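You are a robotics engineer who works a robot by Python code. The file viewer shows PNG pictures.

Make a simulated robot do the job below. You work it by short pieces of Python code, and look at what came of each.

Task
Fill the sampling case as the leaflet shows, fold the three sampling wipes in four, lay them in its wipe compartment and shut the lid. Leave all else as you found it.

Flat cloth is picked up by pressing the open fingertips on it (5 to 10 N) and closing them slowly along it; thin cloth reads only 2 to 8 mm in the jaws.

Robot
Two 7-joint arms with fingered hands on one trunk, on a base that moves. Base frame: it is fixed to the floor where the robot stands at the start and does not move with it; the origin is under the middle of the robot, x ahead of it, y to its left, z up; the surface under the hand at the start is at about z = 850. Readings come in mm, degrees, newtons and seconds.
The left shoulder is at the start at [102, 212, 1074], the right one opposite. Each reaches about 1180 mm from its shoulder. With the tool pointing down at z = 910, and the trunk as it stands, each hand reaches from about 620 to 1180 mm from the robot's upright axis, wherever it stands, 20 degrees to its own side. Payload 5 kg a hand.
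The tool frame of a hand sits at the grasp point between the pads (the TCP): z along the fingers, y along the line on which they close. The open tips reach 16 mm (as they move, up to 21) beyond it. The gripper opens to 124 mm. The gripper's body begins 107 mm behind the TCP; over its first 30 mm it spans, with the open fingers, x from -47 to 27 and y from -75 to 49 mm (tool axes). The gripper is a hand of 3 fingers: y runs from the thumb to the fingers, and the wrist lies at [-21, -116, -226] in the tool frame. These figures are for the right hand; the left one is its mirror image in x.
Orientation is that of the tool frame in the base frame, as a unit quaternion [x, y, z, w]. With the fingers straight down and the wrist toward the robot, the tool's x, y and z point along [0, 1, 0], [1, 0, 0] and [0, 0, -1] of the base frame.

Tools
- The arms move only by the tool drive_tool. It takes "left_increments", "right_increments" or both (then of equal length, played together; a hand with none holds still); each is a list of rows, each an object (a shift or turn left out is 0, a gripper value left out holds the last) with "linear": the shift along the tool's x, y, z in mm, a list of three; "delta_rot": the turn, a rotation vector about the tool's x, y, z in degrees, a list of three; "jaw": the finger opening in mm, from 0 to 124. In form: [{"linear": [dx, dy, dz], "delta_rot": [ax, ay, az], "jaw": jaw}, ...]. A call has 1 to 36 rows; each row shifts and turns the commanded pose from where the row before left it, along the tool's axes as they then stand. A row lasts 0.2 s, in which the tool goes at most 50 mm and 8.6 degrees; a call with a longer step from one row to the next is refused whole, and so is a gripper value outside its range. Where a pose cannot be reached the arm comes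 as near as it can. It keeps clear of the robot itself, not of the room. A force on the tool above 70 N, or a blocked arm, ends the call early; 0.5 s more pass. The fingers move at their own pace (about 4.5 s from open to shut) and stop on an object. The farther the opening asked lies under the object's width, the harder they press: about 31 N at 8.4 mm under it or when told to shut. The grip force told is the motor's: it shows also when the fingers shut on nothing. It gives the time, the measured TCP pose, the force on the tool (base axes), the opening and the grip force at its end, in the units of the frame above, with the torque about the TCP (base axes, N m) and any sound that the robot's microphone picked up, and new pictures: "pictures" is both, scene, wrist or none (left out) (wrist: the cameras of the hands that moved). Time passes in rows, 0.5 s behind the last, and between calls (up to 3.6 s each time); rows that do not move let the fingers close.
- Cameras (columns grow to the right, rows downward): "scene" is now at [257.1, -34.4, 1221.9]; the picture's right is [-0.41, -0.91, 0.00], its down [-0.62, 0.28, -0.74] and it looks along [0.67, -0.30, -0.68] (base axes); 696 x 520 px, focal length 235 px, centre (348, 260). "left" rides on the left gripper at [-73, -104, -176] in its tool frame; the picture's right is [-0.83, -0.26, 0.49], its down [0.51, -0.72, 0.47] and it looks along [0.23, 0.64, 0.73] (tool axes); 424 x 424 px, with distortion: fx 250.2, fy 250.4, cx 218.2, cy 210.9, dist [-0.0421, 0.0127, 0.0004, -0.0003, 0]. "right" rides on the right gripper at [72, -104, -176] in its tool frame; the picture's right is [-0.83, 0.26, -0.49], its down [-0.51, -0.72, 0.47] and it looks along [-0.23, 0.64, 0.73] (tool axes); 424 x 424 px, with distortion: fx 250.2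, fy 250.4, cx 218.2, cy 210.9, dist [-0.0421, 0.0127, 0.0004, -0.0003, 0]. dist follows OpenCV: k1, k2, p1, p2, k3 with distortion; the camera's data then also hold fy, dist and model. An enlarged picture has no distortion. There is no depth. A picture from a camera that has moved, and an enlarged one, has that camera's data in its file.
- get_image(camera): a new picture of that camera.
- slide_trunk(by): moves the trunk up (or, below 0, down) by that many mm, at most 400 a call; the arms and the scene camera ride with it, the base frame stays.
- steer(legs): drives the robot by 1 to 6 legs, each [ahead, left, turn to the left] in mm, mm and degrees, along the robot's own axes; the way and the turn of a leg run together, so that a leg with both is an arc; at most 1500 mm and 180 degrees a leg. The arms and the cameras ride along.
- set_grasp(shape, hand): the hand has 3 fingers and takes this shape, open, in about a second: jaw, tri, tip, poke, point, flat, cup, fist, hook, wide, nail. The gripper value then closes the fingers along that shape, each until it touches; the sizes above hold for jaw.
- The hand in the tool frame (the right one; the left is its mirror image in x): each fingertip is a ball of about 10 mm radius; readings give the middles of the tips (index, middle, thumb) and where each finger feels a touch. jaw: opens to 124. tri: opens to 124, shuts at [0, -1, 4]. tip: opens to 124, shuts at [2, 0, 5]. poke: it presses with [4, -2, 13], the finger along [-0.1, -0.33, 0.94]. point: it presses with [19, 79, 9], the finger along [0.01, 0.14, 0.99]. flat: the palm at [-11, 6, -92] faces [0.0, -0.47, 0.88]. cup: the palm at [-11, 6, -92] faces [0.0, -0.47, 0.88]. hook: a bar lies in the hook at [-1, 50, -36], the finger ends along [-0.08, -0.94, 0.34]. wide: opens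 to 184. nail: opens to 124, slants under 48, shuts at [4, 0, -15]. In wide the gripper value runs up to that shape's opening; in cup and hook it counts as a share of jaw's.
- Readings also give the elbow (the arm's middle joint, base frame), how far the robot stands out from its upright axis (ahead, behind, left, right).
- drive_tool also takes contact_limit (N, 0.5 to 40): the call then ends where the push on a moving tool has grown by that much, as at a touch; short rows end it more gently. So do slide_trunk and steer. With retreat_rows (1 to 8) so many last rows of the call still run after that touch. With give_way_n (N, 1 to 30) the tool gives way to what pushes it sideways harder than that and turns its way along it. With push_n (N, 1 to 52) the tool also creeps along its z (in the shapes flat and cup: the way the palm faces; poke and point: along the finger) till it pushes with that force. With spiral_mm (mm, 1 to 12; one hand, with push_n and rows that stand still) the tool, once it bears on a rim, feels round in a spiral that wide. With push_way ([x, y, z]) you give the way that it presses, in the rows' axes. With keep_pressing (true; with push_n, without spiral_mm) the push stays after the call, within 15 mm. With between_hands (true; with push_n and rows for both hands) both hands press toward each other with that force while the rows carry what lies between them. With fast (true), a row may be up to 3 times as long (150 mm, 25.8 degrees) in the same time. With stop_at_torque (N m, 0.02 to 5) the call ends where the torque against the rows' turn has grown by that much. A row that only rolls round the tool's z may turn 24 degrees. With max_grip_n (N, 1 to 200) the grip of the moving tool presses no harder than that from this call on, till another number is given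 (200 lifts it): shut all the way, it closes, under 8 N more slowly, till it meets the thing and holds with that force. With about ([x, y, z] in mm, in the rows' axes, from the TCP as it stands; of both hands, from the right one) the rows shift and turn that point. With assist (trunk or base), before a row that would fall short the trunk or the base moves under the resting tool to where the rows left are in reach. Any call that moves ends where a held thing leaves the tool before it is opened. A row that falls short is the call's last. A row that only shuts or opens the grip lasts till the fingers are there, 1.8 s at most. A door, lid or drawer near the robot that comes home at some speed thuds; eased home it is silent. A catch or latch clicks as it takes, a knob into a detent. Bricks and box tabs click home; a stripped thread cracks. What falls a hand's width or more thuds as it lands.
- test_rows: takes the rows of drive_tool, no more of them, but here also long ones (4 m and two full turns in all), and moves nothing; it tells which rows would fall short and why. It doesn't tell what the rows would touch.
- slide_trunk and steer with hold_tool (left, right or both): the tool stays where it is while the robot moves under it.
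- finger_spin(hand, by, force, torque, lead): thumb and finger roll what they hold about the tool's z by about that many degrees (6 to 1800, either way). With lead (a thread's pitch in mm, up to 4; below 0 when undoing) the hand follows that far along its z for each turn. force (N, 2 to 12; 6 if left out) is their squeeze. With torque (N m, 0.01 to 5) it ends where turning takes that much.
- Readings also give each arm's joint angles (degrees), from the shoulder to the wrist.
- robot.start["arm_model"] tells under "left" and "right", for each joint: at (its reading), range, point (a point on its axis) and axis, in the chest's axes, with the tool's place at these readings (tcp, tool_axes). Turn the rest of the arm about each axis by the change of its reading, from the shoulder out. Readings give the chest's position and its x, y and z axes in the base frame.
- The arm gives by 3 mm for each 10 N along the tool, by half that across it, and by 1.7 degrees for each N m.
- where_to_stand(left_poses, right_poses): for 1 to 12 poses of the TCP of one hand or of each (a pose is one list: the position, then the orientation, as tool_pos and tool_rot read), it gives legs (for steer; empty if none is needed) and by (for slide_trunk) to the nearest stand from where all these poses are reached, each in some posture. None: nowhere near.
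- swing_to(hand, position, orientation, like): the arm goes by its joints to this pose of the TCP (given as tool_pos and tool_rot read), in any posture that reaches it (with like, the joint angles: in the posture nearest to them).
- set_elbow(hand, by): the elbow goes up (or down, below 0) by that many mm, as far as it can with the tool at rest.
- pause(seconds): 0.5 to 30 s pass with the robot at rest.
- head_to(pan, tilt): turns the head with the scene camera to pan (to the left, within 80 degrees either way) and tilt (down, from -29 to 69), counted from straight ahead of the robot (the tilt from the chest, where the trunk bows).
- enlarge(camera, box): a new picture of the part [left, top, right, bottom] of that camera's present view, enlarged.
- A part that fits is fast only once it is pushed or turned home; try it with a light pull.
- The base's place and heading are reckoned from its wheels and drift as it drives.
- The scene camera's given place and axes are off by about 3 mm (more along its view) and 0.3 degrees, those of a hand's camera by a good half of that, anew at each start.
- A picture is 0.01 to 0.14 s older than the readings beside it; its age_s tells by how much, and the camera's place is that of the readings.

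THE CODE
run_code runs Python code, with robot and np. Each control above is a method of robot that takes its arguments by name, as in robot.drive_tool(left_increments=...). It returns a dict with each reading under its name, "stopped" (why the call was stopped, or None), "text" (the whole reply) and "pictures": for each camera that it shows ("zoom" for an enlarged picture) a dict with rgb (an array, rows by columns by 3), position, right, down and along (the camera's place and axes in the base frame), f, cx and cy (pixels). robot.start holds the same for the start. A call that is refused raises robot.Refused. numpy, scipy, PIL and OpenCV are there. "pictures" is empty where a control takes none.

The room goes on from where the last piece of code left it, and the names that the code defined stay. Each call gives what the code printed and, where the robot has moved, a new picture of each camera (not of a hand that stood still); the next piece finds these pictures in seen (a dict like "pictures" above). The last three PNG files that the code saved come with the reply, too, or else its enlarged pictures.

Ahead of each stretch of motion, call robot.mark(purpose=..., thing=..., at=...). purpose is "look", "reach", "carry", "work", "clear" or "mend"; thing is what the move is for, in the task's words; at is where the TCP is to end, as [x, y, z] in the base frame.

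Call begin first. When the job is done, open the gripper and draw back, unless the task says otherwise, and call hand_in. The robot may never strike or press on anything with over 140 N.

Request:
begin()

```text
The code runs in /workdir/runs/start0.
time: 0.0
left_tool_pos: [784.9, -23.9, 1094.8]
left_tool_rot: [0.708, 0.707, -0.001, -0.002]
left_wrist_force: [0.0, 0.0, 0.0]
left_torque: [0.0, 0.0, 0.0]
left_grip_width: 123.6
left_grip_force: 0.1
left_shape: jaw
left_fingertips: [[-9.0, 71.5, 4.4], [15.0, 72.7, 4.8], [0.1, -72.1, 1.6]]
left_joint angles: [138.6, 26.3, -74.9, 98.5, 68.4, -96.4, 67.8]
left_elbow: [534.1, 393.0, 1174.9]
right_tool_pos: [503.6, -626.3, 1100.1]
right_tool_rot: [0.706, 0.708, 0.0, 0.002]
right_wrist_force: [0.0, 0.0, 0.0]
right_torque: [0.0, 0.0, 0.0]
right_grip_width: 123.6
right_grip_force: 0.1
right_shape: jaw
right_fingertips: [[9.2, 70.9, 3.5], [-15.9, 72.4, 5.1], [0.1, -71.9, 1.4]]
right_joint angles: [4.0, 78.0, 76.9, 111.4, 88.6, -97.6, 9.7]
right_elbow: [72.9, -687.0, 1015.1]
trunk travel left (down, up): [-263.0, 301.0]
robot x, y, heading: [2.8, 2.4, 0.1]
stands out: [880.0, 300.0, 480.0, 760.0]
chest position: [85.5, -0.1, 1086.5]
chest axes: [[0.8013, 0.0001, -0.5983], [-0.0001, 1.0, 0.0], [0.5983, 0.0001, 0.8013]]
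head pan, tilt: [-24.5, 42.7]
at 0 s; pictures: scene, right, left
```

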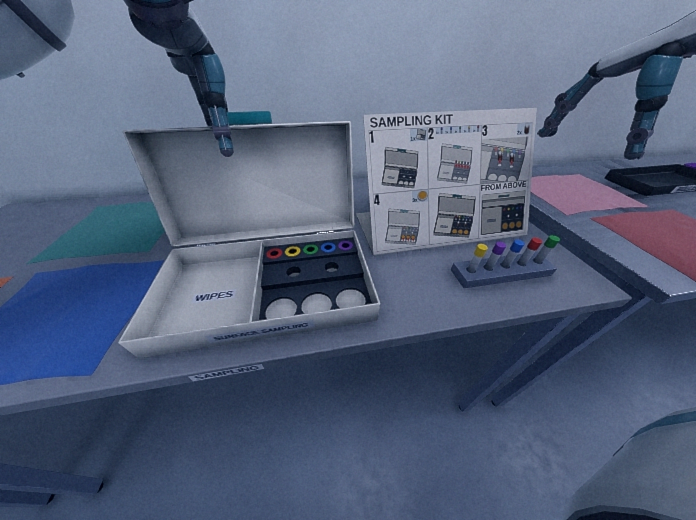

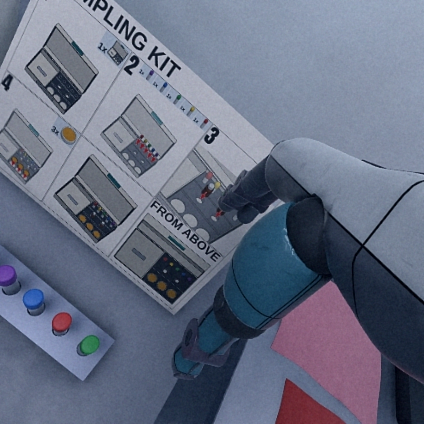

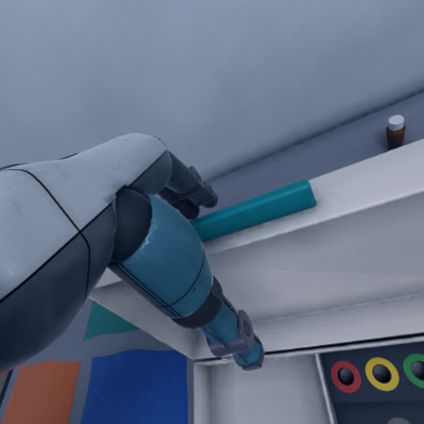

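```python
from PIL import Image
import os
print(os.getcwd())
print(robot.start.keys())
def save(p,name): Image.fromarray(p['rgb']).save(name)
r=robot.enlarge(camera='scene',box=[355,100,545,260]); save(r['pictures']['zoom'],'z1.png')
print(r['text'])
r=robot.enlarge(camera='scene',box=[420,120,540,195]); save(r['pictures']['zoom'],'z2.png')
r=robot.enlarge(camera='scene',box=[420,178,540,253]); save(r['pictures']['zoom'],'z3.png')
print(robot.start['arm_model'])
```

```text
/workdir/runs/start0
dict_keys(['stopped', 'text', 'time', 'left_tool_pos', 'left_tool_rot', 'left_wrist_force', 'left_torque', 'left_grip_width', 'left_grip_force', 'left_shape', 'left_fingertips', 'left_joint angles', 'left_elbow', 'right_tool_pos', 'right_tool_rot', 'right_wrist_force', 'right_torque', 'right_grip_width', 'right_grip_force', 'right_shape', 'right_fingertips', 'right_joint angles', 'right_elbow', 'trunk travel left (down, up)', 'robot x, y, heading', 'stands out', 'chest position', 'chest axes', 'head pan, tilt', 'pictures', 'arm_model'])
3.25 times; it has an f, cx and cy of its own
{'left': {'at': [138.63, 26.34, -74.93, 98.54, 68.41, -96.39, 67.83], 'range': [[-66.0, 170.0], [-23.0, 147.0], [-147.0, 147.0], [2.0, 144.0], [-164.0, 164.0], [-115.0, 115.0], [-172.0, 172.0]], 'point': [[20.0, 127.9, 0.0], [20.0, 211.7, 0.0], [105.0, 275.4, 96.5], [306.5, 392.9, 339.5], [327.9, 273.8, 420.8], [327.6, -3.0, 537.3], [380.4, -2.9, 521.7]], 'axis': [[0.0, -1.0, 0.0], [-0.7505, 0.0, 0.6609], [-0.5923, -0.4437, -0.6725], [0.8009, -0.233, -0.5516], [0.0009, 0.9217, -0.388], [-0.2622, -0.3742, -0.8895], [-0.9591, -0.0007, 0.283]], 'slides': [False, False, False, False, False, False, False], 'tcp': [555.0, -24.0, 425.1], 'tool_axes': [[0.0003, 1.0, 0.0035], [0.8032, -0.0023, 0.5957], [0.5957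, 0.0026, -0.8032]]}, 'right': {'at': [4.02, 77.98, 76.89, 111.43, 88.57, -97.59, 9.68], 'range': [[-66.0, 170.0], [-23.0, 147.0], [-147.0, 147.0], [2.0, 144.0], [-164.0, 164.0], [-115.0, 115.0], [-172.0, 172.0]], 'point': [[20.0, -128.0, 0.0], [20.0, -211.7, 0.0], [22.1, -352.1, -29.8], [32.7, -686.9, -64.7], [55.5, -698.5, 78.9], [98.5, -647.8, 371.7], [151.3, -647.8, 356.5]], 'axis': [[0.0, -1.0, 0.0], [-0.9975, 0.0, -0.0702], [0.0146, -0.9781, -0.2077], [-0.9871, -0.0472, 0.153], [0.1431, 0.1687, 0.9752], [0.0472, -0.9854, 0.1635], [0.961, 0.0002, -0.2765]], 'slides': [False, False, False, False, False, False, False], 'tcp': [326.5, -626.5, 261.1], 'tool_axes': [[-0.0008, 1.0, -0.0019], [0.7992, 0.0018, 0.6011], [0.6011, -0.0011, -0.7992]]}}
at 0 s; pictures: z1.png, z2.png, z3.png
```

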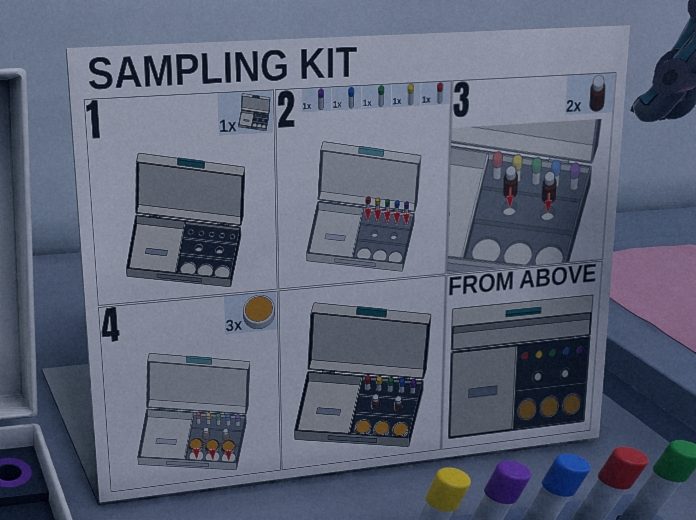

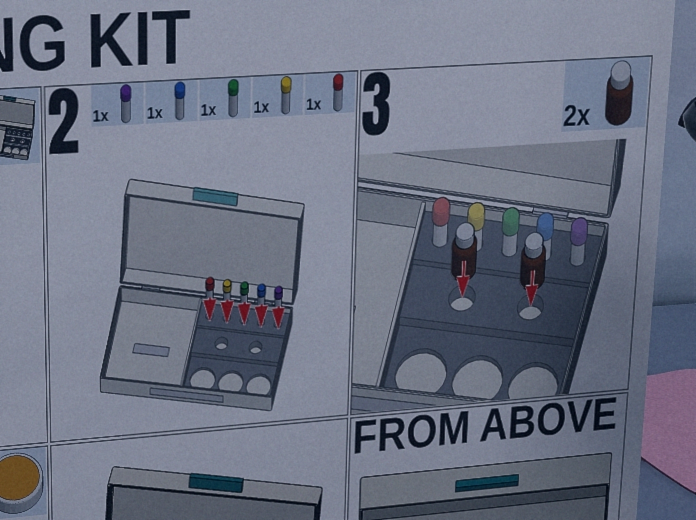

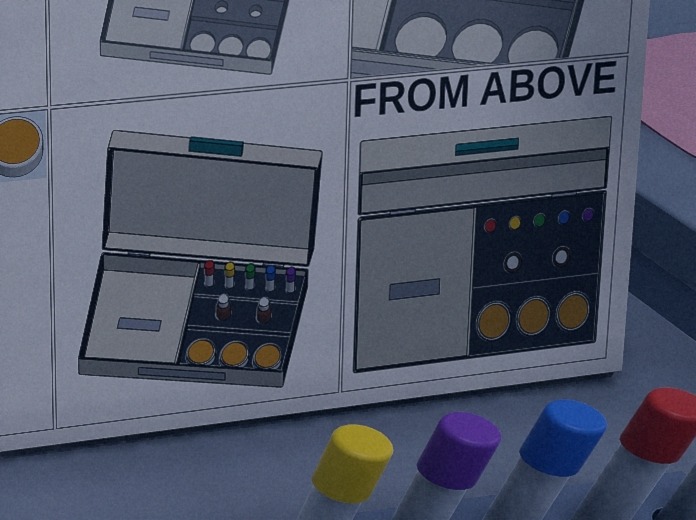

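```python
robot.mark(purpose='look',thing='the wipes, bottles and dishes',at=[785,-24,1095])
P={}
r=robot.head_to(pan=30,tilt=35); P['L']=r['pictures']['scene']; save(P['L'],'hl.png'); print({k:v for k,v in P['L'].items() if k!='rgb'})
r=robot.head_to(pan=-65,tilt=35); P['R']=r['pictures']['scene']; save(P['R'],'hr.png'); print({k:v for k,v in P['R'].items() if k!='rgb'})
P['S']=robot.start['pictures']['scene']
```

```text
{'position': array([ 257.7,   43.9, 1233.3]), 'right': array([ 0.4984, -0.8669,  0.    ]), 'down': array([-0.4985, -0.2866, -0.8182]), 'along': array([ 0.7093,  0.4078, -0.575 ]), 'f': 234.9, 'cx': 348.0, 'cy': 260.0, 'age_s': 0.04}
{'position': array([ 218.7,  -79.7, 1233.3]), 'right': array([-0.9058, -0.4238,  0.    ]), 'down': array([-0.2435,  0.5205, -0.8184]), 'along': array([ 0.3468, -0.7413, -0.5747]), 'f': 234.9, 'cx': 348.0, 'cy': 260.0, 'age_s': 0.023}
at 4 s; pictures: scene, hl.png, hr.png
```

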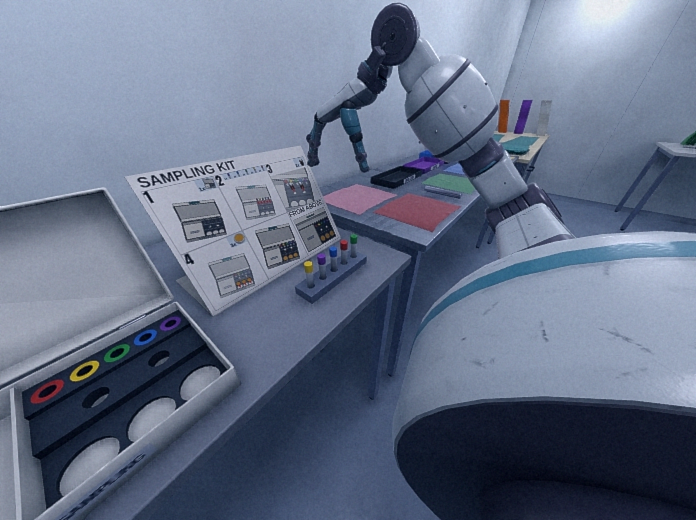

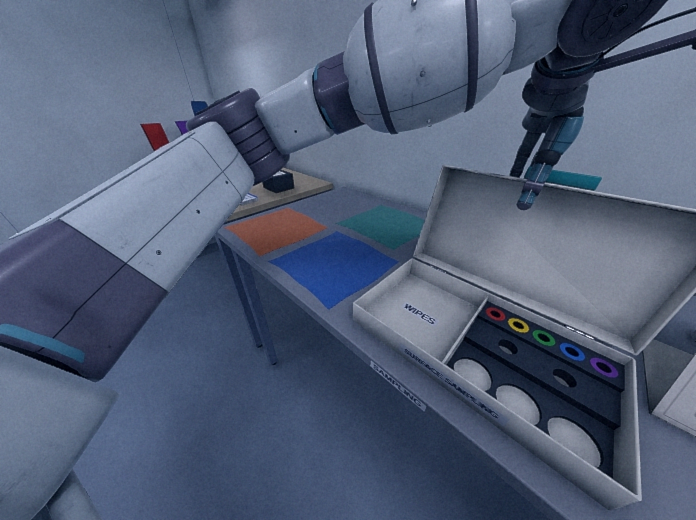

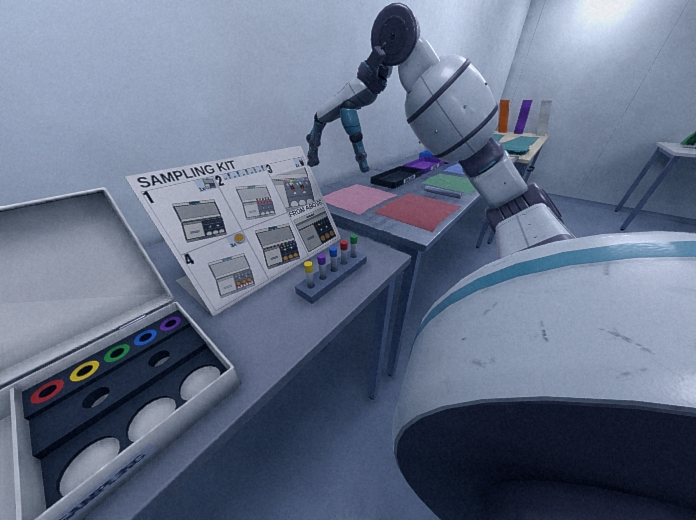

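```python
r=robot.enlarge(camera='scene',box=[320,110,560,260]); save(r['pictures']['zoom'],'z1.png')
r=robot.enlarge(camera='left',box=[284,60,424,200]); save(r['pictures']['zoom'],'z2.png')
r=robot.enlarge(camera='scene',box=[410,160,490,220]); save(r['pictures']['zoom'],'z3.png')
for c in ['left','right']:
    print({k:v for k,v in robot.start['pictures'][c].items() if k!='rgb'})
```

```text
{'position': array([ 681.3,  -96.6, 1271.4]), 'right': array([-0.2652, -0.8276, -0.4947]), 'down': array([-0.722 ,  0.5105, -0.467 ]), 'along': array([ 0.6391,  0.2333, -0.7329]), 'f': 250.2, 'cx': 218.2, 'cy': 210.9, 'fy': 250.4, 'dist': array([-0.0421,  0.0127,  0.0004, -0.0003,  0.    ]), 'model': 'radial', 'age_s': 0.023}
{'position': array([ 396.6, -552.8, 1276.3]), 'right': array([ 0.2617, -0.8298,  0.493 ]), 'down': array([-0.7192, -0.5083, -0.4738]), 'along': array([ 0.6437, -0.2306, -0.7297]), 'f': 250.2, 'cx': 218.2, 'cy': 210.9, 'fy': 250.4, 'dist': array([-0.0421,  0.0127,  0.0004, -0.0003,  0.    ]), 'model': 'radial', 'age_s': 0.021}
at 4 s; pictures: z1.png, z2.png, z3.png
```

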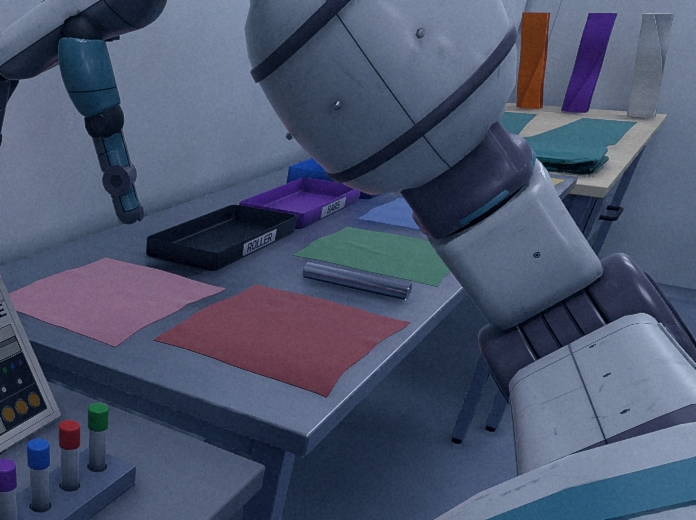

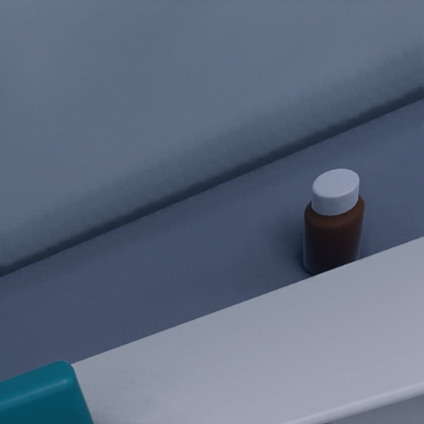

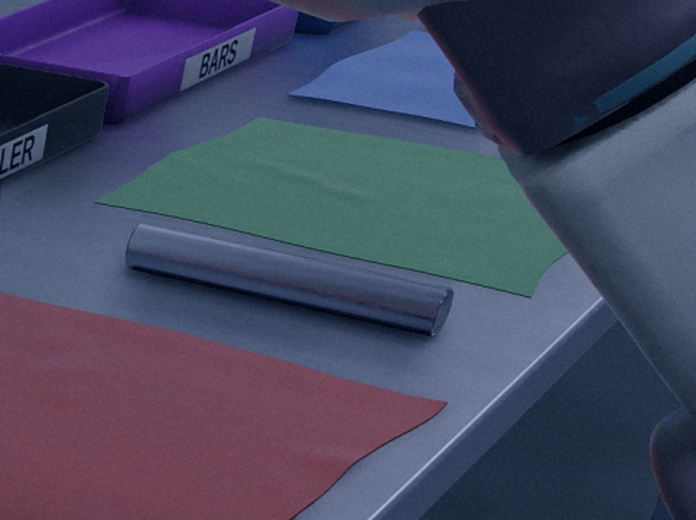

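```python
import cv2
from scipy.spatial.transform import Rotation as Rot
np.set_printoptions(precision=1,suppress=True,linewidth=150)
def ray(p,u,v):
    if 'dist' in p and p.get('dist') is not None and np.any(p['dist']):
        K=np.array([[p['f'],0,p['cx']],[0,p.get('fy',p['f']),p['cy']],[0,0,1.]])
        x,y=cv2.undistortPoints(np.array([[[u,v]]],float),K,np.array(p['dist'],float))[0,0]
    else:
        x=(u-p['cx'])/p['f']; y=(v-p['cy'])/p.get('fy',p['f'])
    d=np.array(p['along'])+x*np.array(p['right'])+y*np.array(p['down'])
    return np.array(p['position'],float),d/np.linalg.norm(d)
def onz(p,u,v,z):
    o,d=ray(p,u,v); return o+d*(z-o[2])/d[2]
def proj(p,X):
    X=np.asarray(X,float); D=X-np.array(p['position'])
    a=D@np.array(p['along']); x=D@np.array(p['right'])/a; y=D@np.array(p['down'])/a
    if 'dist' in p and p.get('dist') is not None:
        k1,k2,p1,p2,k3=p['dist']; r2=x*x+y*y; s=1+k1*r2+k2*r2**2+k3*r2**3
        x,y=x*s+2*p1*x*y+p2*(r2+2*x*x), y*s+p1*(r2+2*y*y)+2*p2*x*y
    u=p['cx']+p['f']*x; v=p['cy']+p.get('fy',p['f'])*y
    u=np.where(a>1,u,-1e4); v=np.where(a>1,v,-1e4)
    return np.stack([u,v],-1)
def tri(obs):
    A=np.zeros((3,3)); b=np.zeros(3); rs=[ray(*o) for o in obs]
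    for o,d in rs:
        M=np.eye(3)-np.outer(d,d); A+=M; b+=M@o
    X=np.linalg.solve(A,b)
    return X,[round(float(np.linalg.norm(np.cross(X-o,d))),1) for o,d in rs]
def ortho(p,z,x0,x1,y0,y1,s=1.0,grid=50,gain=1.0):
    # up = +x, left=+y
    H=int((x1-x0)*s); W=int((y1-y0)*s)
    xs=x1-(np.arange(H)+.5)/s; ys=y1-(np.arange(W)+.5)/s
    X=np.stack([*np.meshgrid(xs,ys,indexing='ij'),np.full((H,W),z)],-1)
    uv=proj(p,X).astype(np.float32)
    im=cv2.remap(p['rgb'],uv[...,0],uv[...,1],cv2.INTER_CUBIC)
    im=np.clip(im.astype(float)*gain,0,255).astype(np.uint8).copy()
    if grid:
        ov=im.copy()
        for x in np.arange(np.ceil(x0/grid)*grid,x1,grid):
            r=int((x1-x)*s); cv2.line(ov,(0,r),(W,r),(255,255,0),1); cv2.putText(im,str(int(x)),(2,r-2),0,0.4,(255,255,0),1); cv2.putText(ov,str(int(x)),(2,r-2),0,0.4,(255,255,0),1)
        for y in np.arange(np.ceil(y0/grid)*grid,y1,grid):
            c=int((y1-y)*s); cv2.line(ov,(c,0),(c,H),(255,255,0),1); cv2.putText(im,str(int(y)),(c+2,12),0,0.4,(255,255,0),1); cv2.putText(ov,str(int(y)),(c+2,12),0,0.4,(255,255,0),1)
        im=cv2.addWeighted(im,0.7,ov,0.3,0)
    return im
def sv(im,n): Image.fromarray(im).save(n)
sv(ortho(P['S'],850,250,1200,-800,900,0.7,100,1.3),'o1.png')
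sv(ortho(P['L'],850,250,1200,-800,900,0.7,100,1.3),'o2.png')
sv(ortho(P['R'],850,250,1200,-800,900,0.7,100,1.3),'o3.png')
P['l0']=robot.start['pictures']['left'];P['r0']=robot.start['pictures']['right']
print(onz(P['l0'],394,148,850))
```

```text
[ 957.3 -310.7  850. ]
at 4 s; pictures: o1.png, o2.png, o3.png
```

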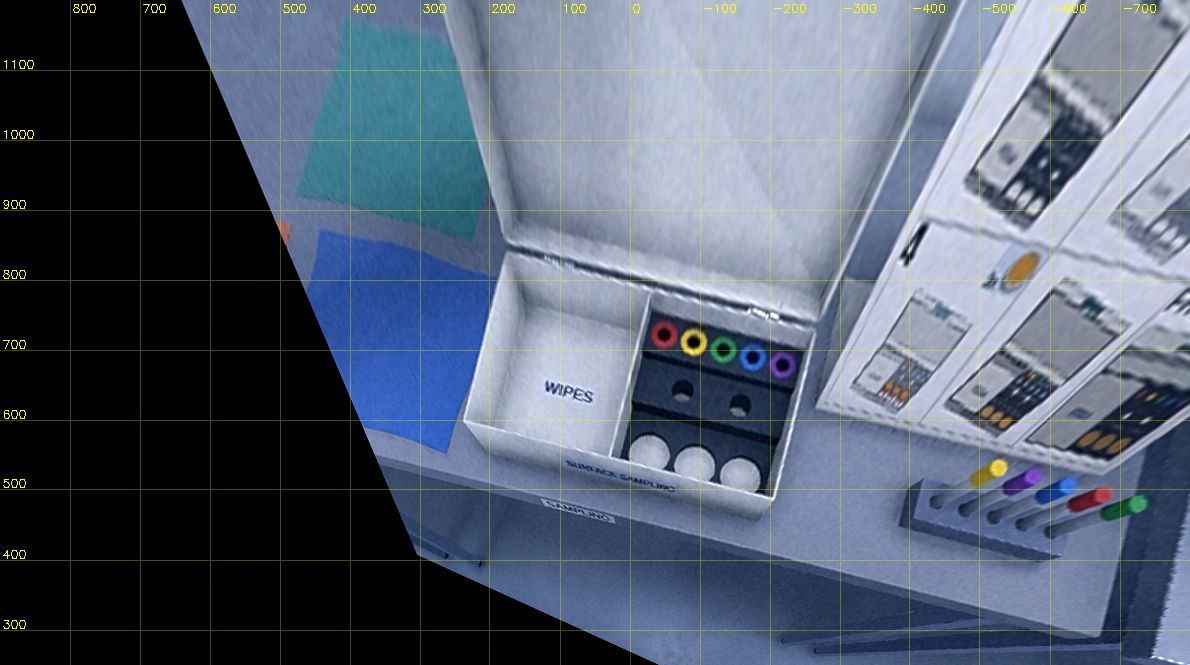

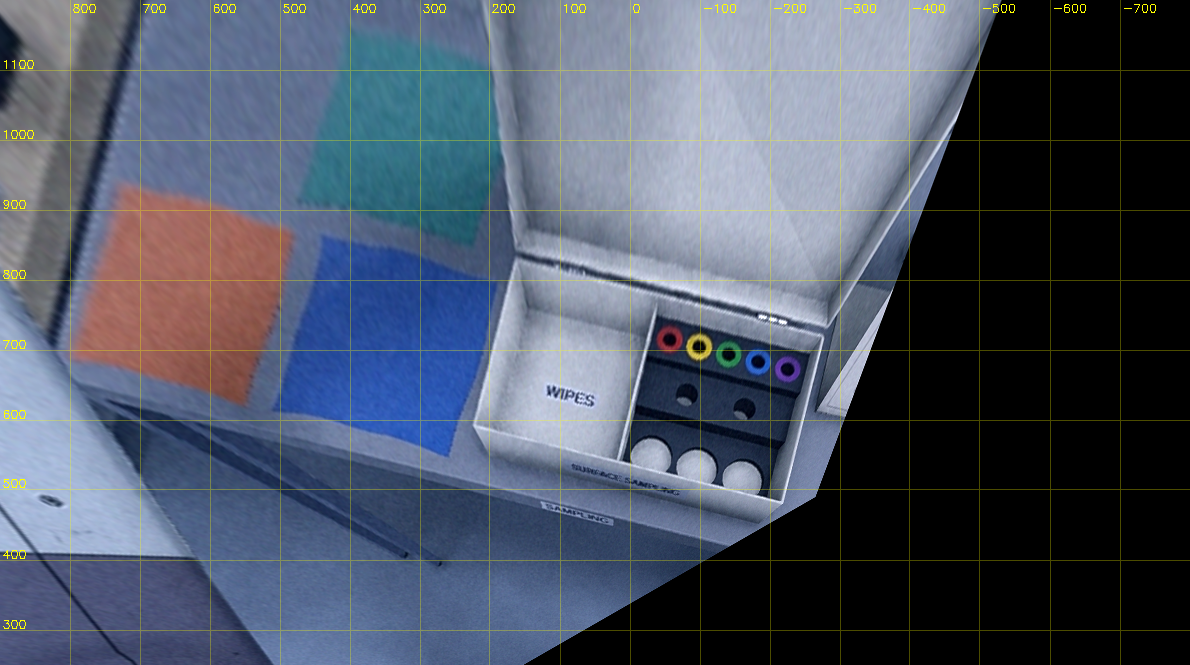

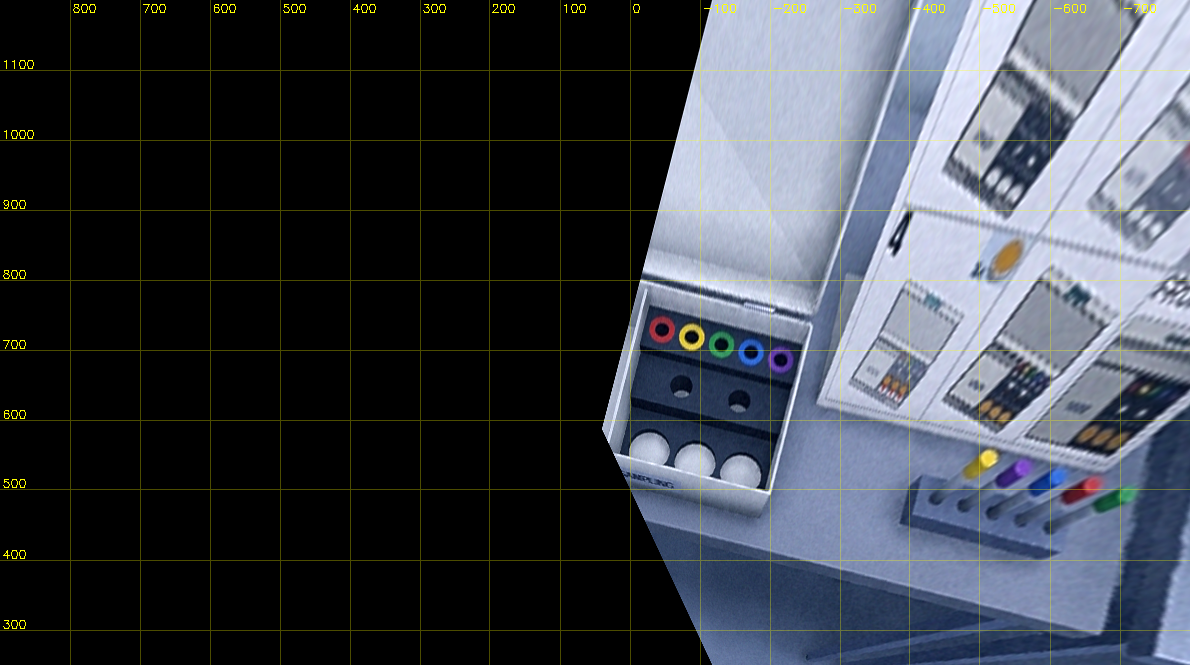

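```python
def zoom(cam,box,name=None,key=None):
    p=robot.enlarge(camera=cam,box=[int(b) for b in box])['pictures']['zoom']
    if name: save(p,name)
    if key: P[key]=p
    return p
zoom('scene',[280,215,396,315],None,'R_rack')
zoom('scene',[0,280,260,520],None,'R_case')
zoom('right',[0,240,140,400],None,'r0_rack')
zoom('left',[300,330,424,424],None,'l0_holes')
robot.mark(purpose='look',thing='bottles and dishes behind the lid',at=[785,-24,1375])
r=robot.slide_trunk(by=280); print(r['text'])
r=robot.head_to(pan=-14,tilt=50); P['H']=r['pictures']['scene']; print({k:v for k,v in P['H'].items() if k!='rgb'})
P['l1']=robot.get_image(camera='left')['pictures']['left']
P['r1']=robot.get_image(camera='right')['pictures']['right']
save(P['l1'],'l1.png'); save(P['r1'],'r1.png')
```

```text
time: 7.9
left_tool_pos: [786.4, -23.4, 1372.4]
left_tool_rot: [0.708, 0.706, -0.003, -0.005]
left_wrist_force: [0.6, 0.1, -0.2]
left_torque: [-0.02, 0.04, -0.01]
left_grip_width: 123.6
left_grip_force: 0.0
left_shape: jaw
left_fingertips: [[-9.0, 71.5, 4.4], [15.0, 72.7, 4.8], [0.1, -72.1, 1.6]]
left_joint angles: [98.5, 16.6, -54.7, 85.5, 49.4, -104.4, 51.2]
left_elbow: [488.9, 320.1, 1357.1]
right_tool_pos: [505.6, -625.9, 1379.1]
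right_tool_rot: [0.707, 0.707, 0.0, -0.001]
right_wrist_force: [0.8, -0.1, -0.8]
right_torque: [0.04, 0.04, 0.01]
right_grip_width: 123.6
right_grip_force: 0.1
right_shape: jaw
right_fingertips: [[9.2, 70.9, 3.5], [-15.9, 72.4, 5.1], [0.1, -71.9, 1.4]]
right_joint angles: [19.7, 81.2, 32.6, 104.6, 83.5, -95.4, 9.9]
right_elbow: [59.9, -687.1, 1310.9]
trunk travel left (down, up): [-543.0, 21.0]
robot x, y, heading: [3.0, 2.4, 0.1]
stands out: [880.0, 260.0, 410.0, 760.0]
chest position: [3.5, -0.3, 1364.7]
chest axes: [[0.9795, 0.0004, -0.2015], [-0.0004, 1.0, 0.0001], [0.2015, 0.0, 0.9795]]
head pan, tilt: [-64.9, 35.1]
{'position': array([ 129.9,  -18.5, 1523.2]), 'right': array([-0.2, -1. ,  0. ]), 'down': array([-0.7,  0.2, -0.6]), 'along': array([ 0.6, -0.2, -0.8]), 'f': 234.9, 'cx': 348.0, 'cy': 260.0, 'age_s': 0.022}
at 9 s; pictures: scene, right, left, l1.png, r1.png
```

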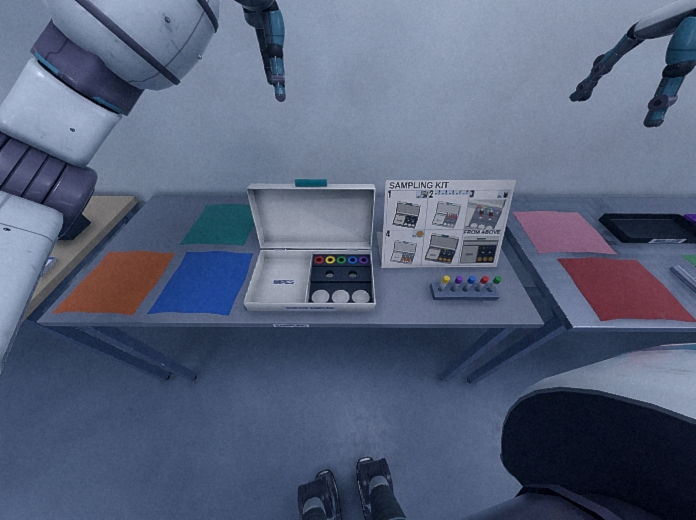

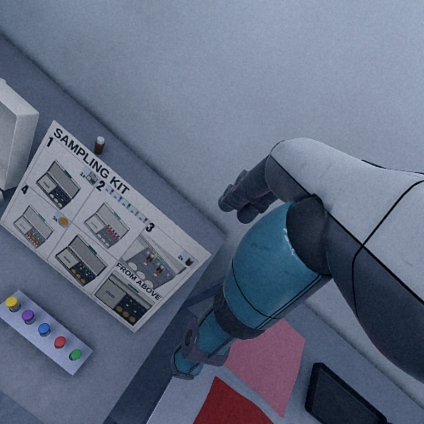

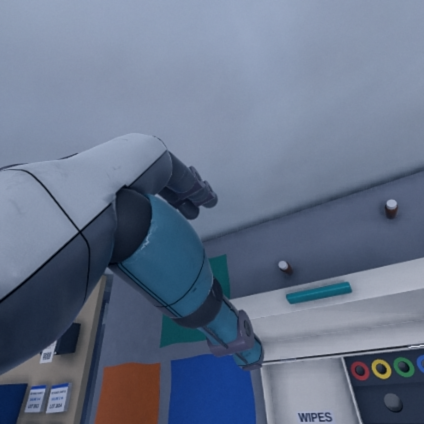

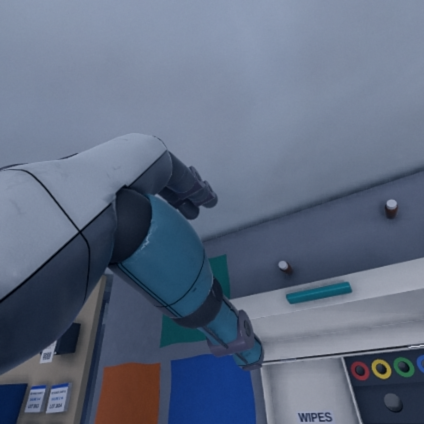

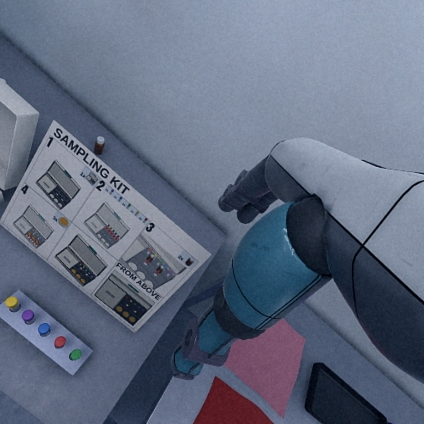

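```python
zoom('left',[0,270,150,420],'z1.png')
zoom('left',[230,180,424,374],'z2.png','l1_b')
zoom('scene',[0,170,200,320],'z3.png')
print(tri([(P['l1'],391,209),(P['r1'],100,146)]), tri([(P['l1'],391,209),(P['l0'],396,132)]))
print(onz(P['l1'],284,265,900))
```

```text
(array([ 959.6, -314.3,  884.9]), [0.7, 0.7]) (array([ 960. , -314.9,  885.1]), [0.3, 0.3])
[956.3 -12.4 900. ]
at 9 s; pictures: z1.png, z2.png, z3.png
```

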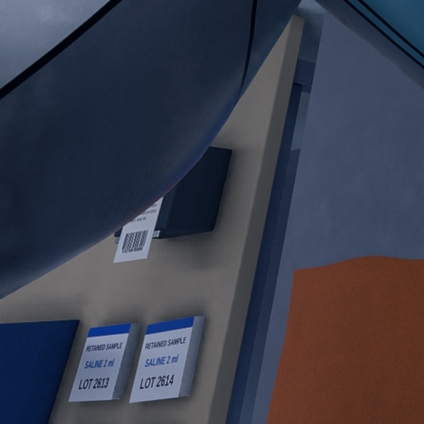

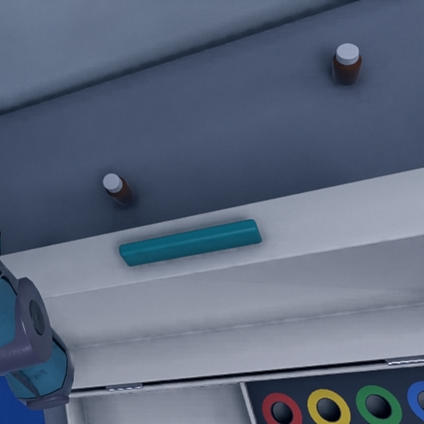

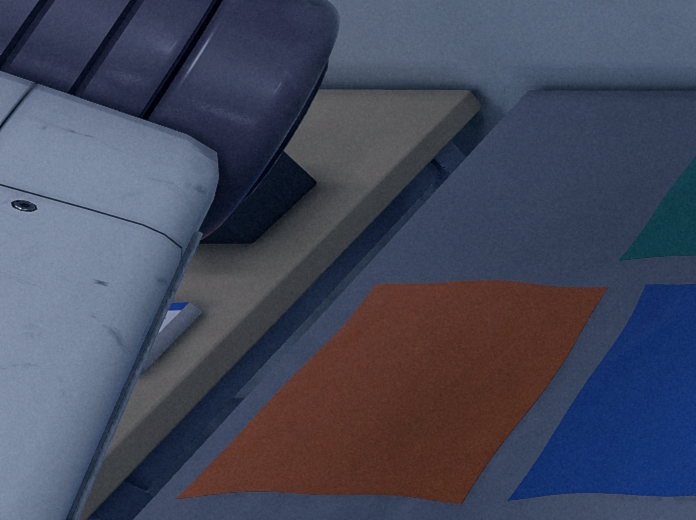

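```python
sv(ortho(P['l1'],850,250,1300,-800,900,0.7,100,1.4),'o1.png')
sv(ortho(P['r1'],850,250,1300,-800,900,0.7,100,1.4),'o2.png')
sv(ortho(P['H'],850,250,1300,-800,900,0.7,100,1.3),'o3.png')
```

```text
at 9 s; pictures: o1.png, o2.png, o3.png
```

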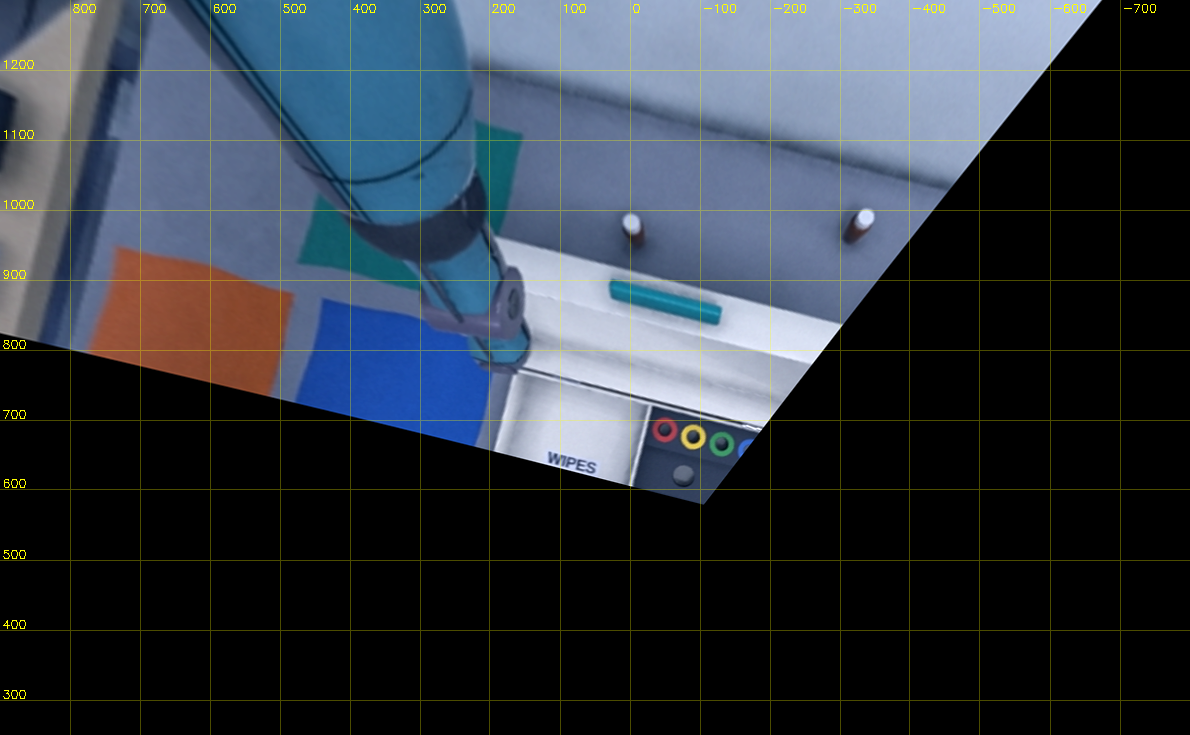

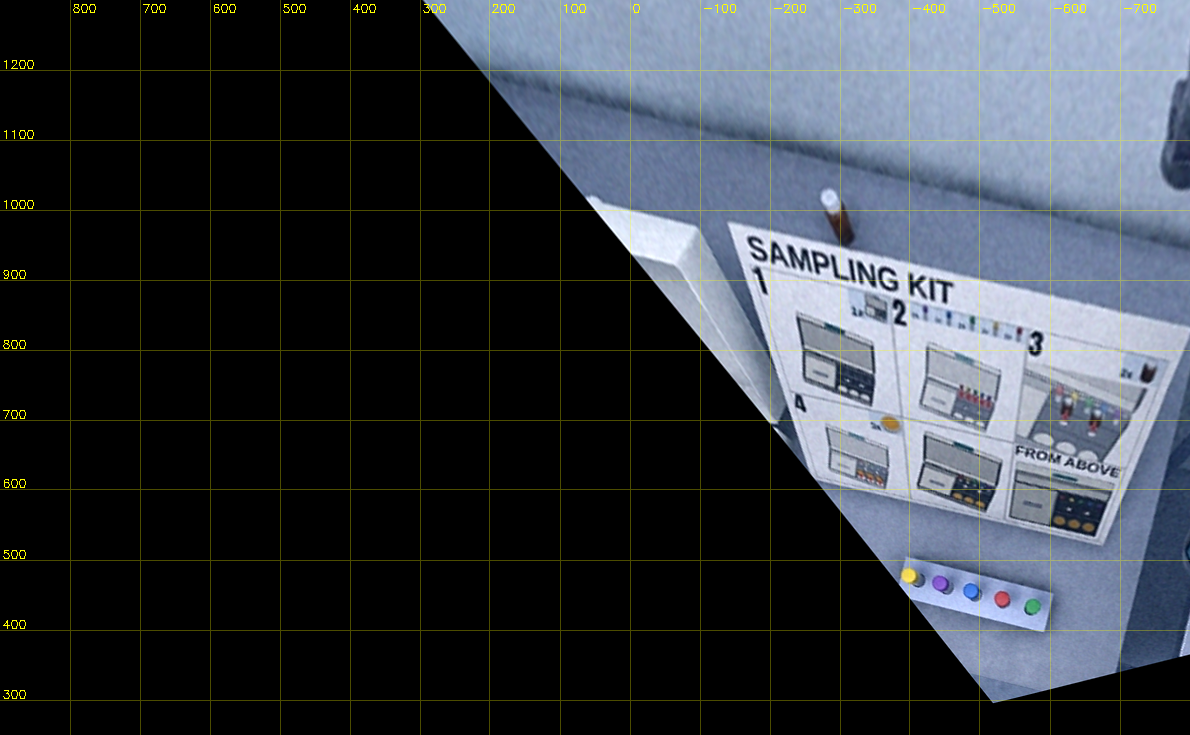

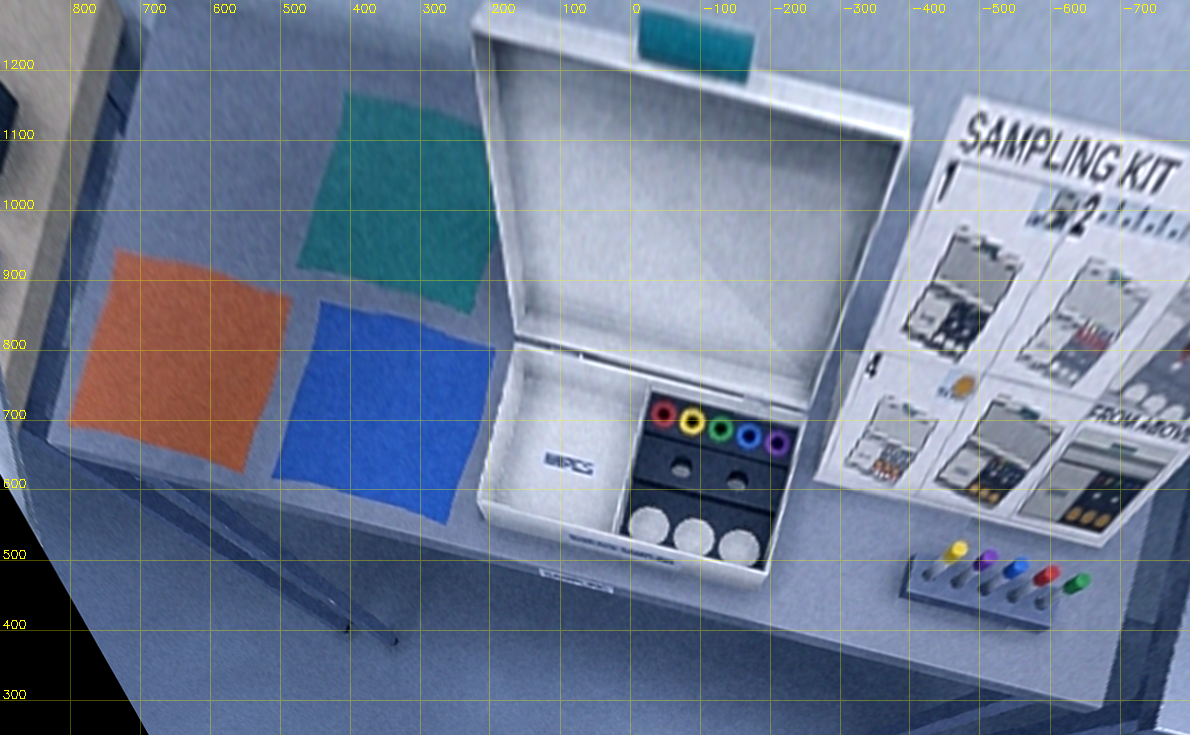

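```python
zoom('scene',[410,250,526,336],'z1.png','H_rack')
zoom('scene',[295,235,395,320],'z2.png','H_case')
zoom('right',[0,280,110,390],'z3.png','r1_rack')
zoom('scene',[225,170,425,320],None,'H_all')
zoom('left',[335,335,424,424],None,'l1_holes')
```

```text
at 9 s; pictures: z1.png, z2.png, z3.png
```

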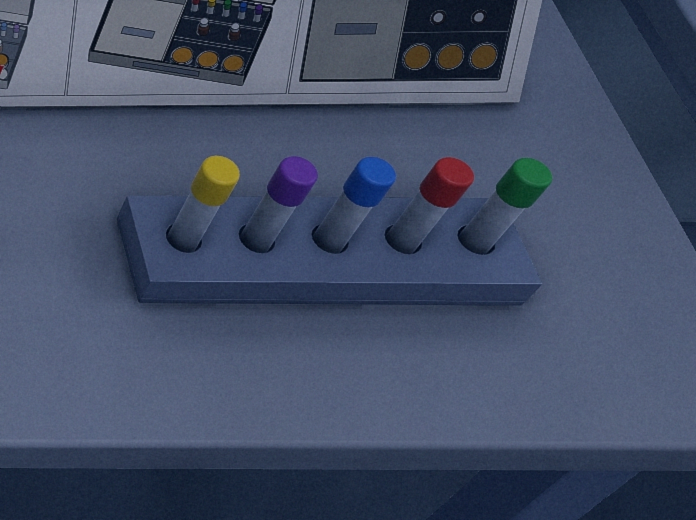

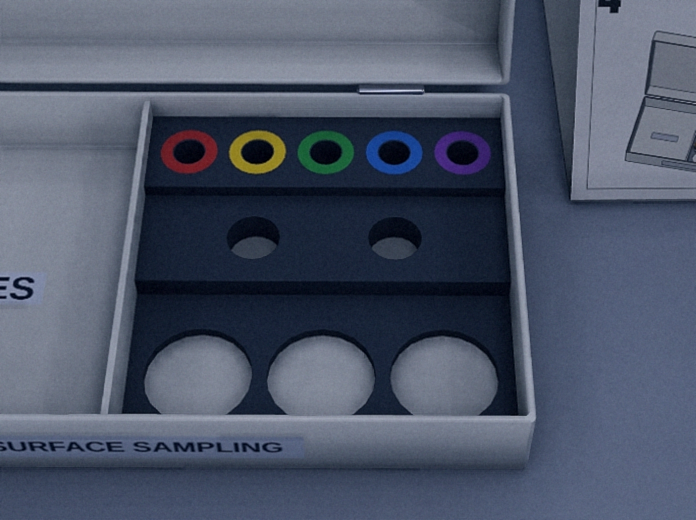

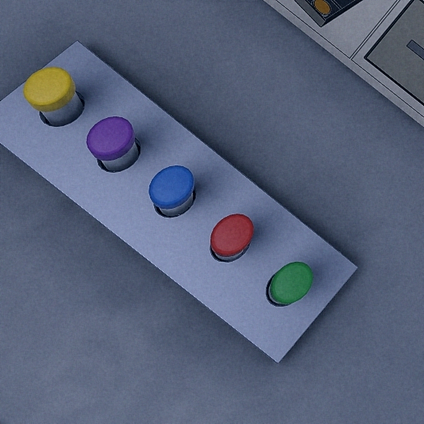

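```python
save(P['R_rack'],'z1.png'); save(P['R_case'],'z2.png'); save(P['H_all'],'z3.png')
```

```text
at 9 s; pictures: z1.png, z2.png, z3.png
```

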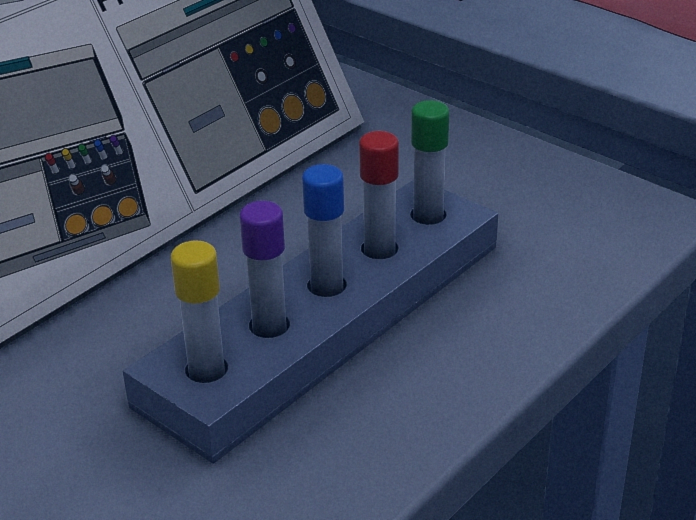

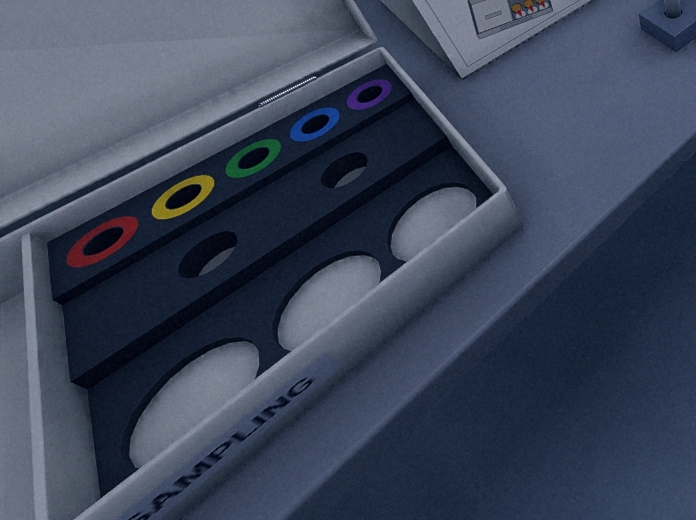

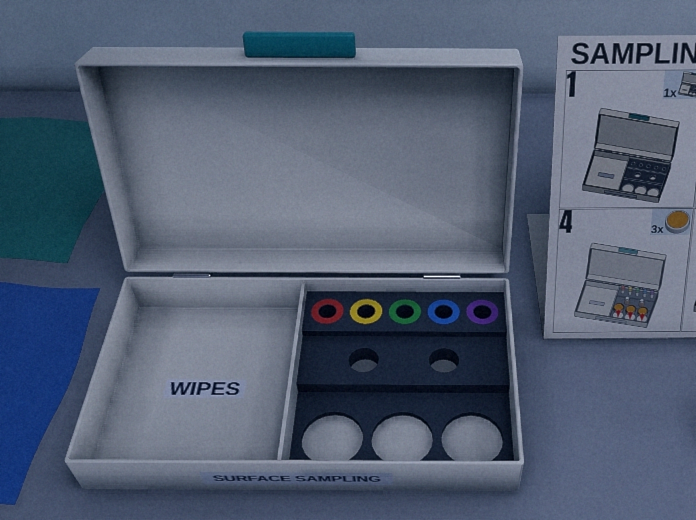

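```python
TH=np.radians(-14.1)
U=np.array([np.cos(TH),np.sin(TH),0]); Wv=np.array([-np.sin(TH),np.cos(TH),0]); Z=np.array([0,0,1.])
RT=np.stack([U,Wv,Z],1)
def T(X): return np.asarray(X)@RT
def B(X): return RT@np.asarray(X,float)
def show(n,obs):
    X,e=tri(obs); print(n,X,'T',T(X),e); return X
caps={}
for n,a,b,c in [('yellow',(220,168),(194,253),(49,86)),('purple',(298,169),(262,212),(110,135)),('blue',(376,170),(323,176),(171,186)),('red',(454,171),(379,141),(232,234)),('green',(532,172),(430,109),(292,283))]:
    caps[n]=show(n,[(P['H_rack'],*a),(P['R_rack'],*b),(P['r1_rack'],*c)])
show('rack fr',[(P['H_rack'],541,284),(P['R_rack'],498,214),(P['r1_rack'],278,362)])
show('rack fl',[(P['H_rack'],149,282),(P['R_rack'],211,427)])
show('rack bl',[(P['H_rack'],128,196),(P['R_rack'],124,372),(P['r1_rack'],79,41)])
show('rack fl bottom',[(P['H_rack'],139,302),(P['R_rack'],214,462)])
holes={}
for n,a,b in [('red',(189,151.5),(102,241)),('yellow',(257.5,151.5),(183,196)),('green',(326,152),(253,158)),('blue',(394.5,152),(314.5,124)),('purple',(463,152.5),(369,94))]:
    holes[n]=show('h'+n,[(P['H_case'],*a),(P['R_case'],*b)])
show('b1',[(P['H_case'],253.5,238),(P['R_case'],208,255)])
show('b2',[(P['H_case'],395,238.5),(P['R_case'],344,170)])
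show('d3',[(P['H_case'],444,375),(P['R_case'],433,226)])
show('rim fr',[(P['H_case'],535,418),(P['R_case'],505,190)])
show('rim br',[(P['H_case'],508,95),(P['R_case'],382,48)])
show('div back',[(P['H_case'],147,101),(P['R_case'],26,236)])
show('lid top R',[(P['H_all'],523,68),(P['S'],350,122),(P['R'],106,188)])
show('lid top L',[(P['H_all'],76,65),(P['S'],124,131),(P['L'],444,167)])
show('lid bot L',[(P['H_all'],123,272),(P['S'],172,246),(P['L'],414,255)])
show('rim FL',[(P['H_all'],66,461),(P['S'],120,343),(P['L'],353,301)])
show('rim BL',[(P['H_all'],127,278),(P['S'],172,249),(P['L'],413,259)])
show('handle R top',[(P['H_all'],354,33),(P['S'],270,111),(P['L'],601,177)])
show('leaf TL',[(P['H'],386,180),(P['S'],364,114),(P['R'],126,176),(P['r1'],54,120)])
show('leaf TR',[(P['H'],516,180),(P['S'],537,107),(P['R'],302,146),(P['r1'],210,252)])
show('leaf BL',[(P['H'],381,267),(P['S'],373,254),(P['R'],213,316)])
show('leaf BR',[(P['H'],497,267),(P['R'],344,234),(P['r1'],135,333)])
print('bottles',T([959.6,-314.3,885]),T([956,-12,900]))
print('wall',T([1200,200,850]), 'edge',T([290,-672,850]),T([667,830,850]))
```

```text
yellow [ 469.4 -417.1  932.9] T [ 556.9 -290.2  932.9] [1.4, 2.2, 1.1]
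purple [ 459.5 -455.8  932.8] T [ 556.6 -330.1  932.8] [1.6, 2.1, 0.8]
blue [ 449.6 -495.   931.8] T [ 556.6 -370.5  931.8] [1.4, 2.5, 1.3]
red [ 439.9 -534.1  931.6] T [ 556.7 -410.9  931.6] [1.8, 2.6, 1.1]
green [ 430.  -573.3  931.3] T [ 556.8 -451.3  931.3] [2.1, 3.1, 1.4]
rack fr [ 397.4 -591.   866.3] T [ 529.4 -476.4  866.3] [2.2, 2.8, 0.8]
rack fl [ 441.5 -377.2  881. ] T [ 520.1 -258.3  881. ] [1.7, 1.7]
rack bl [ 502.3 -400.2  868.4] T [ 584.6 -265.8  868.4] [2.2, 2.5, 0.5]
rack fl bottom [ 441.9 -377.6  860.3] T [ 520.6 -258.6  860.3] [2.1, 2.1]
hred [666.4 -48.5 895.9] T [658.1 115.3 895.9] [1.1, 1.1]
hyellow [655.9 -86.2 897. ] T [657.1  76.2 897. ] [0.9, 0.9]
hgreen [ 645.5 -123.4  897.5] T [656.1  37.6 897.5] [0.5, 0.5]
hblue [ 635.5 -160.7  898. ] T [655.6  -1.1 898. ] [0.1, 0.1]
hpurple [ 625.4 -197.9  898.5] T [654.7 -39.6 898.5] [0.2, 0.2]
b1 [602.4 -72.8 888.8] T [602.   76.1 888.8] [0.9, 0.9]
b2 [ 580.  -146.8  893. ] T [598.3  -1.  893. ] [0.3, 0.3]
d3 [ 504.6 -152.7  868.6] T [526.5 -25.1 868.6] [1.1, 1.1]
rim fr [ 442.3 -177.8  920.1] T [472.3 -64.7 920.1] [0.7, 0.7]
rim br [ 652.4 -232.1  909.1] T [689.3 -66.2 909.1] [0.5, 0.5]
div back [702.7 -30.6 904.5] T [688.9 141.5 904.5] [0.9, 0.9]
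lid top R [ 716.1 -249.4 1113. ] T [ 755.3  -67.4 1113. ] [1.2, 2.1, 1.6]
lid top L [ 819.8  130.2 1109.3] T [ 763.4  326.  1109.3] [2.0, 2.6, 3.5]
lid bot L [758.1 144.9 908.9] T [700.  325.2 908.9] [3.1, 1.3, 1.9]
rim FL [552.  201.1 897.8] T [486.4 329.5 897.8] [1.1, 0.9, 1.5]
rim BL [751.  143.8 904.6] T [693.3 322.4 904.6] [1.5, 1.9, 3.3]
handle R top [ 780.5 -112.7 1128.8] T [ 784.5   80.8 1128.8] [0.2, 0.8, 0.7]
leaf TL [ 759.  -299.2 1114.7] T [ 809.  -105.3 1114.7] [2.2, 1.1, 1.2, 3.2]
leaf TR [ 666.2 -708.8 1111.2] T [ 818.9 -525.2 1111.2] [3.8, 1.1, 3.3, 7.3]
leaf BL [ 609.5 -259.7  860.3] T [ 654.4 -103.4  860.3] [0.4, 1.0, 1.2]
leaf BR [ 514.1 -674.6  861.5] T [ 663.  -529.   861.5] [8.7, 7.0, 3.9]
bottles [1007.3  -71.1  885. ] [930.1 221.3 900. ]
wall [1115.1  486.3  850. ] edge [ 445.  -581.1  850. ] [444.7 967.5 850. ]
at 9 s; pictures: none, as the robot has not moved
```

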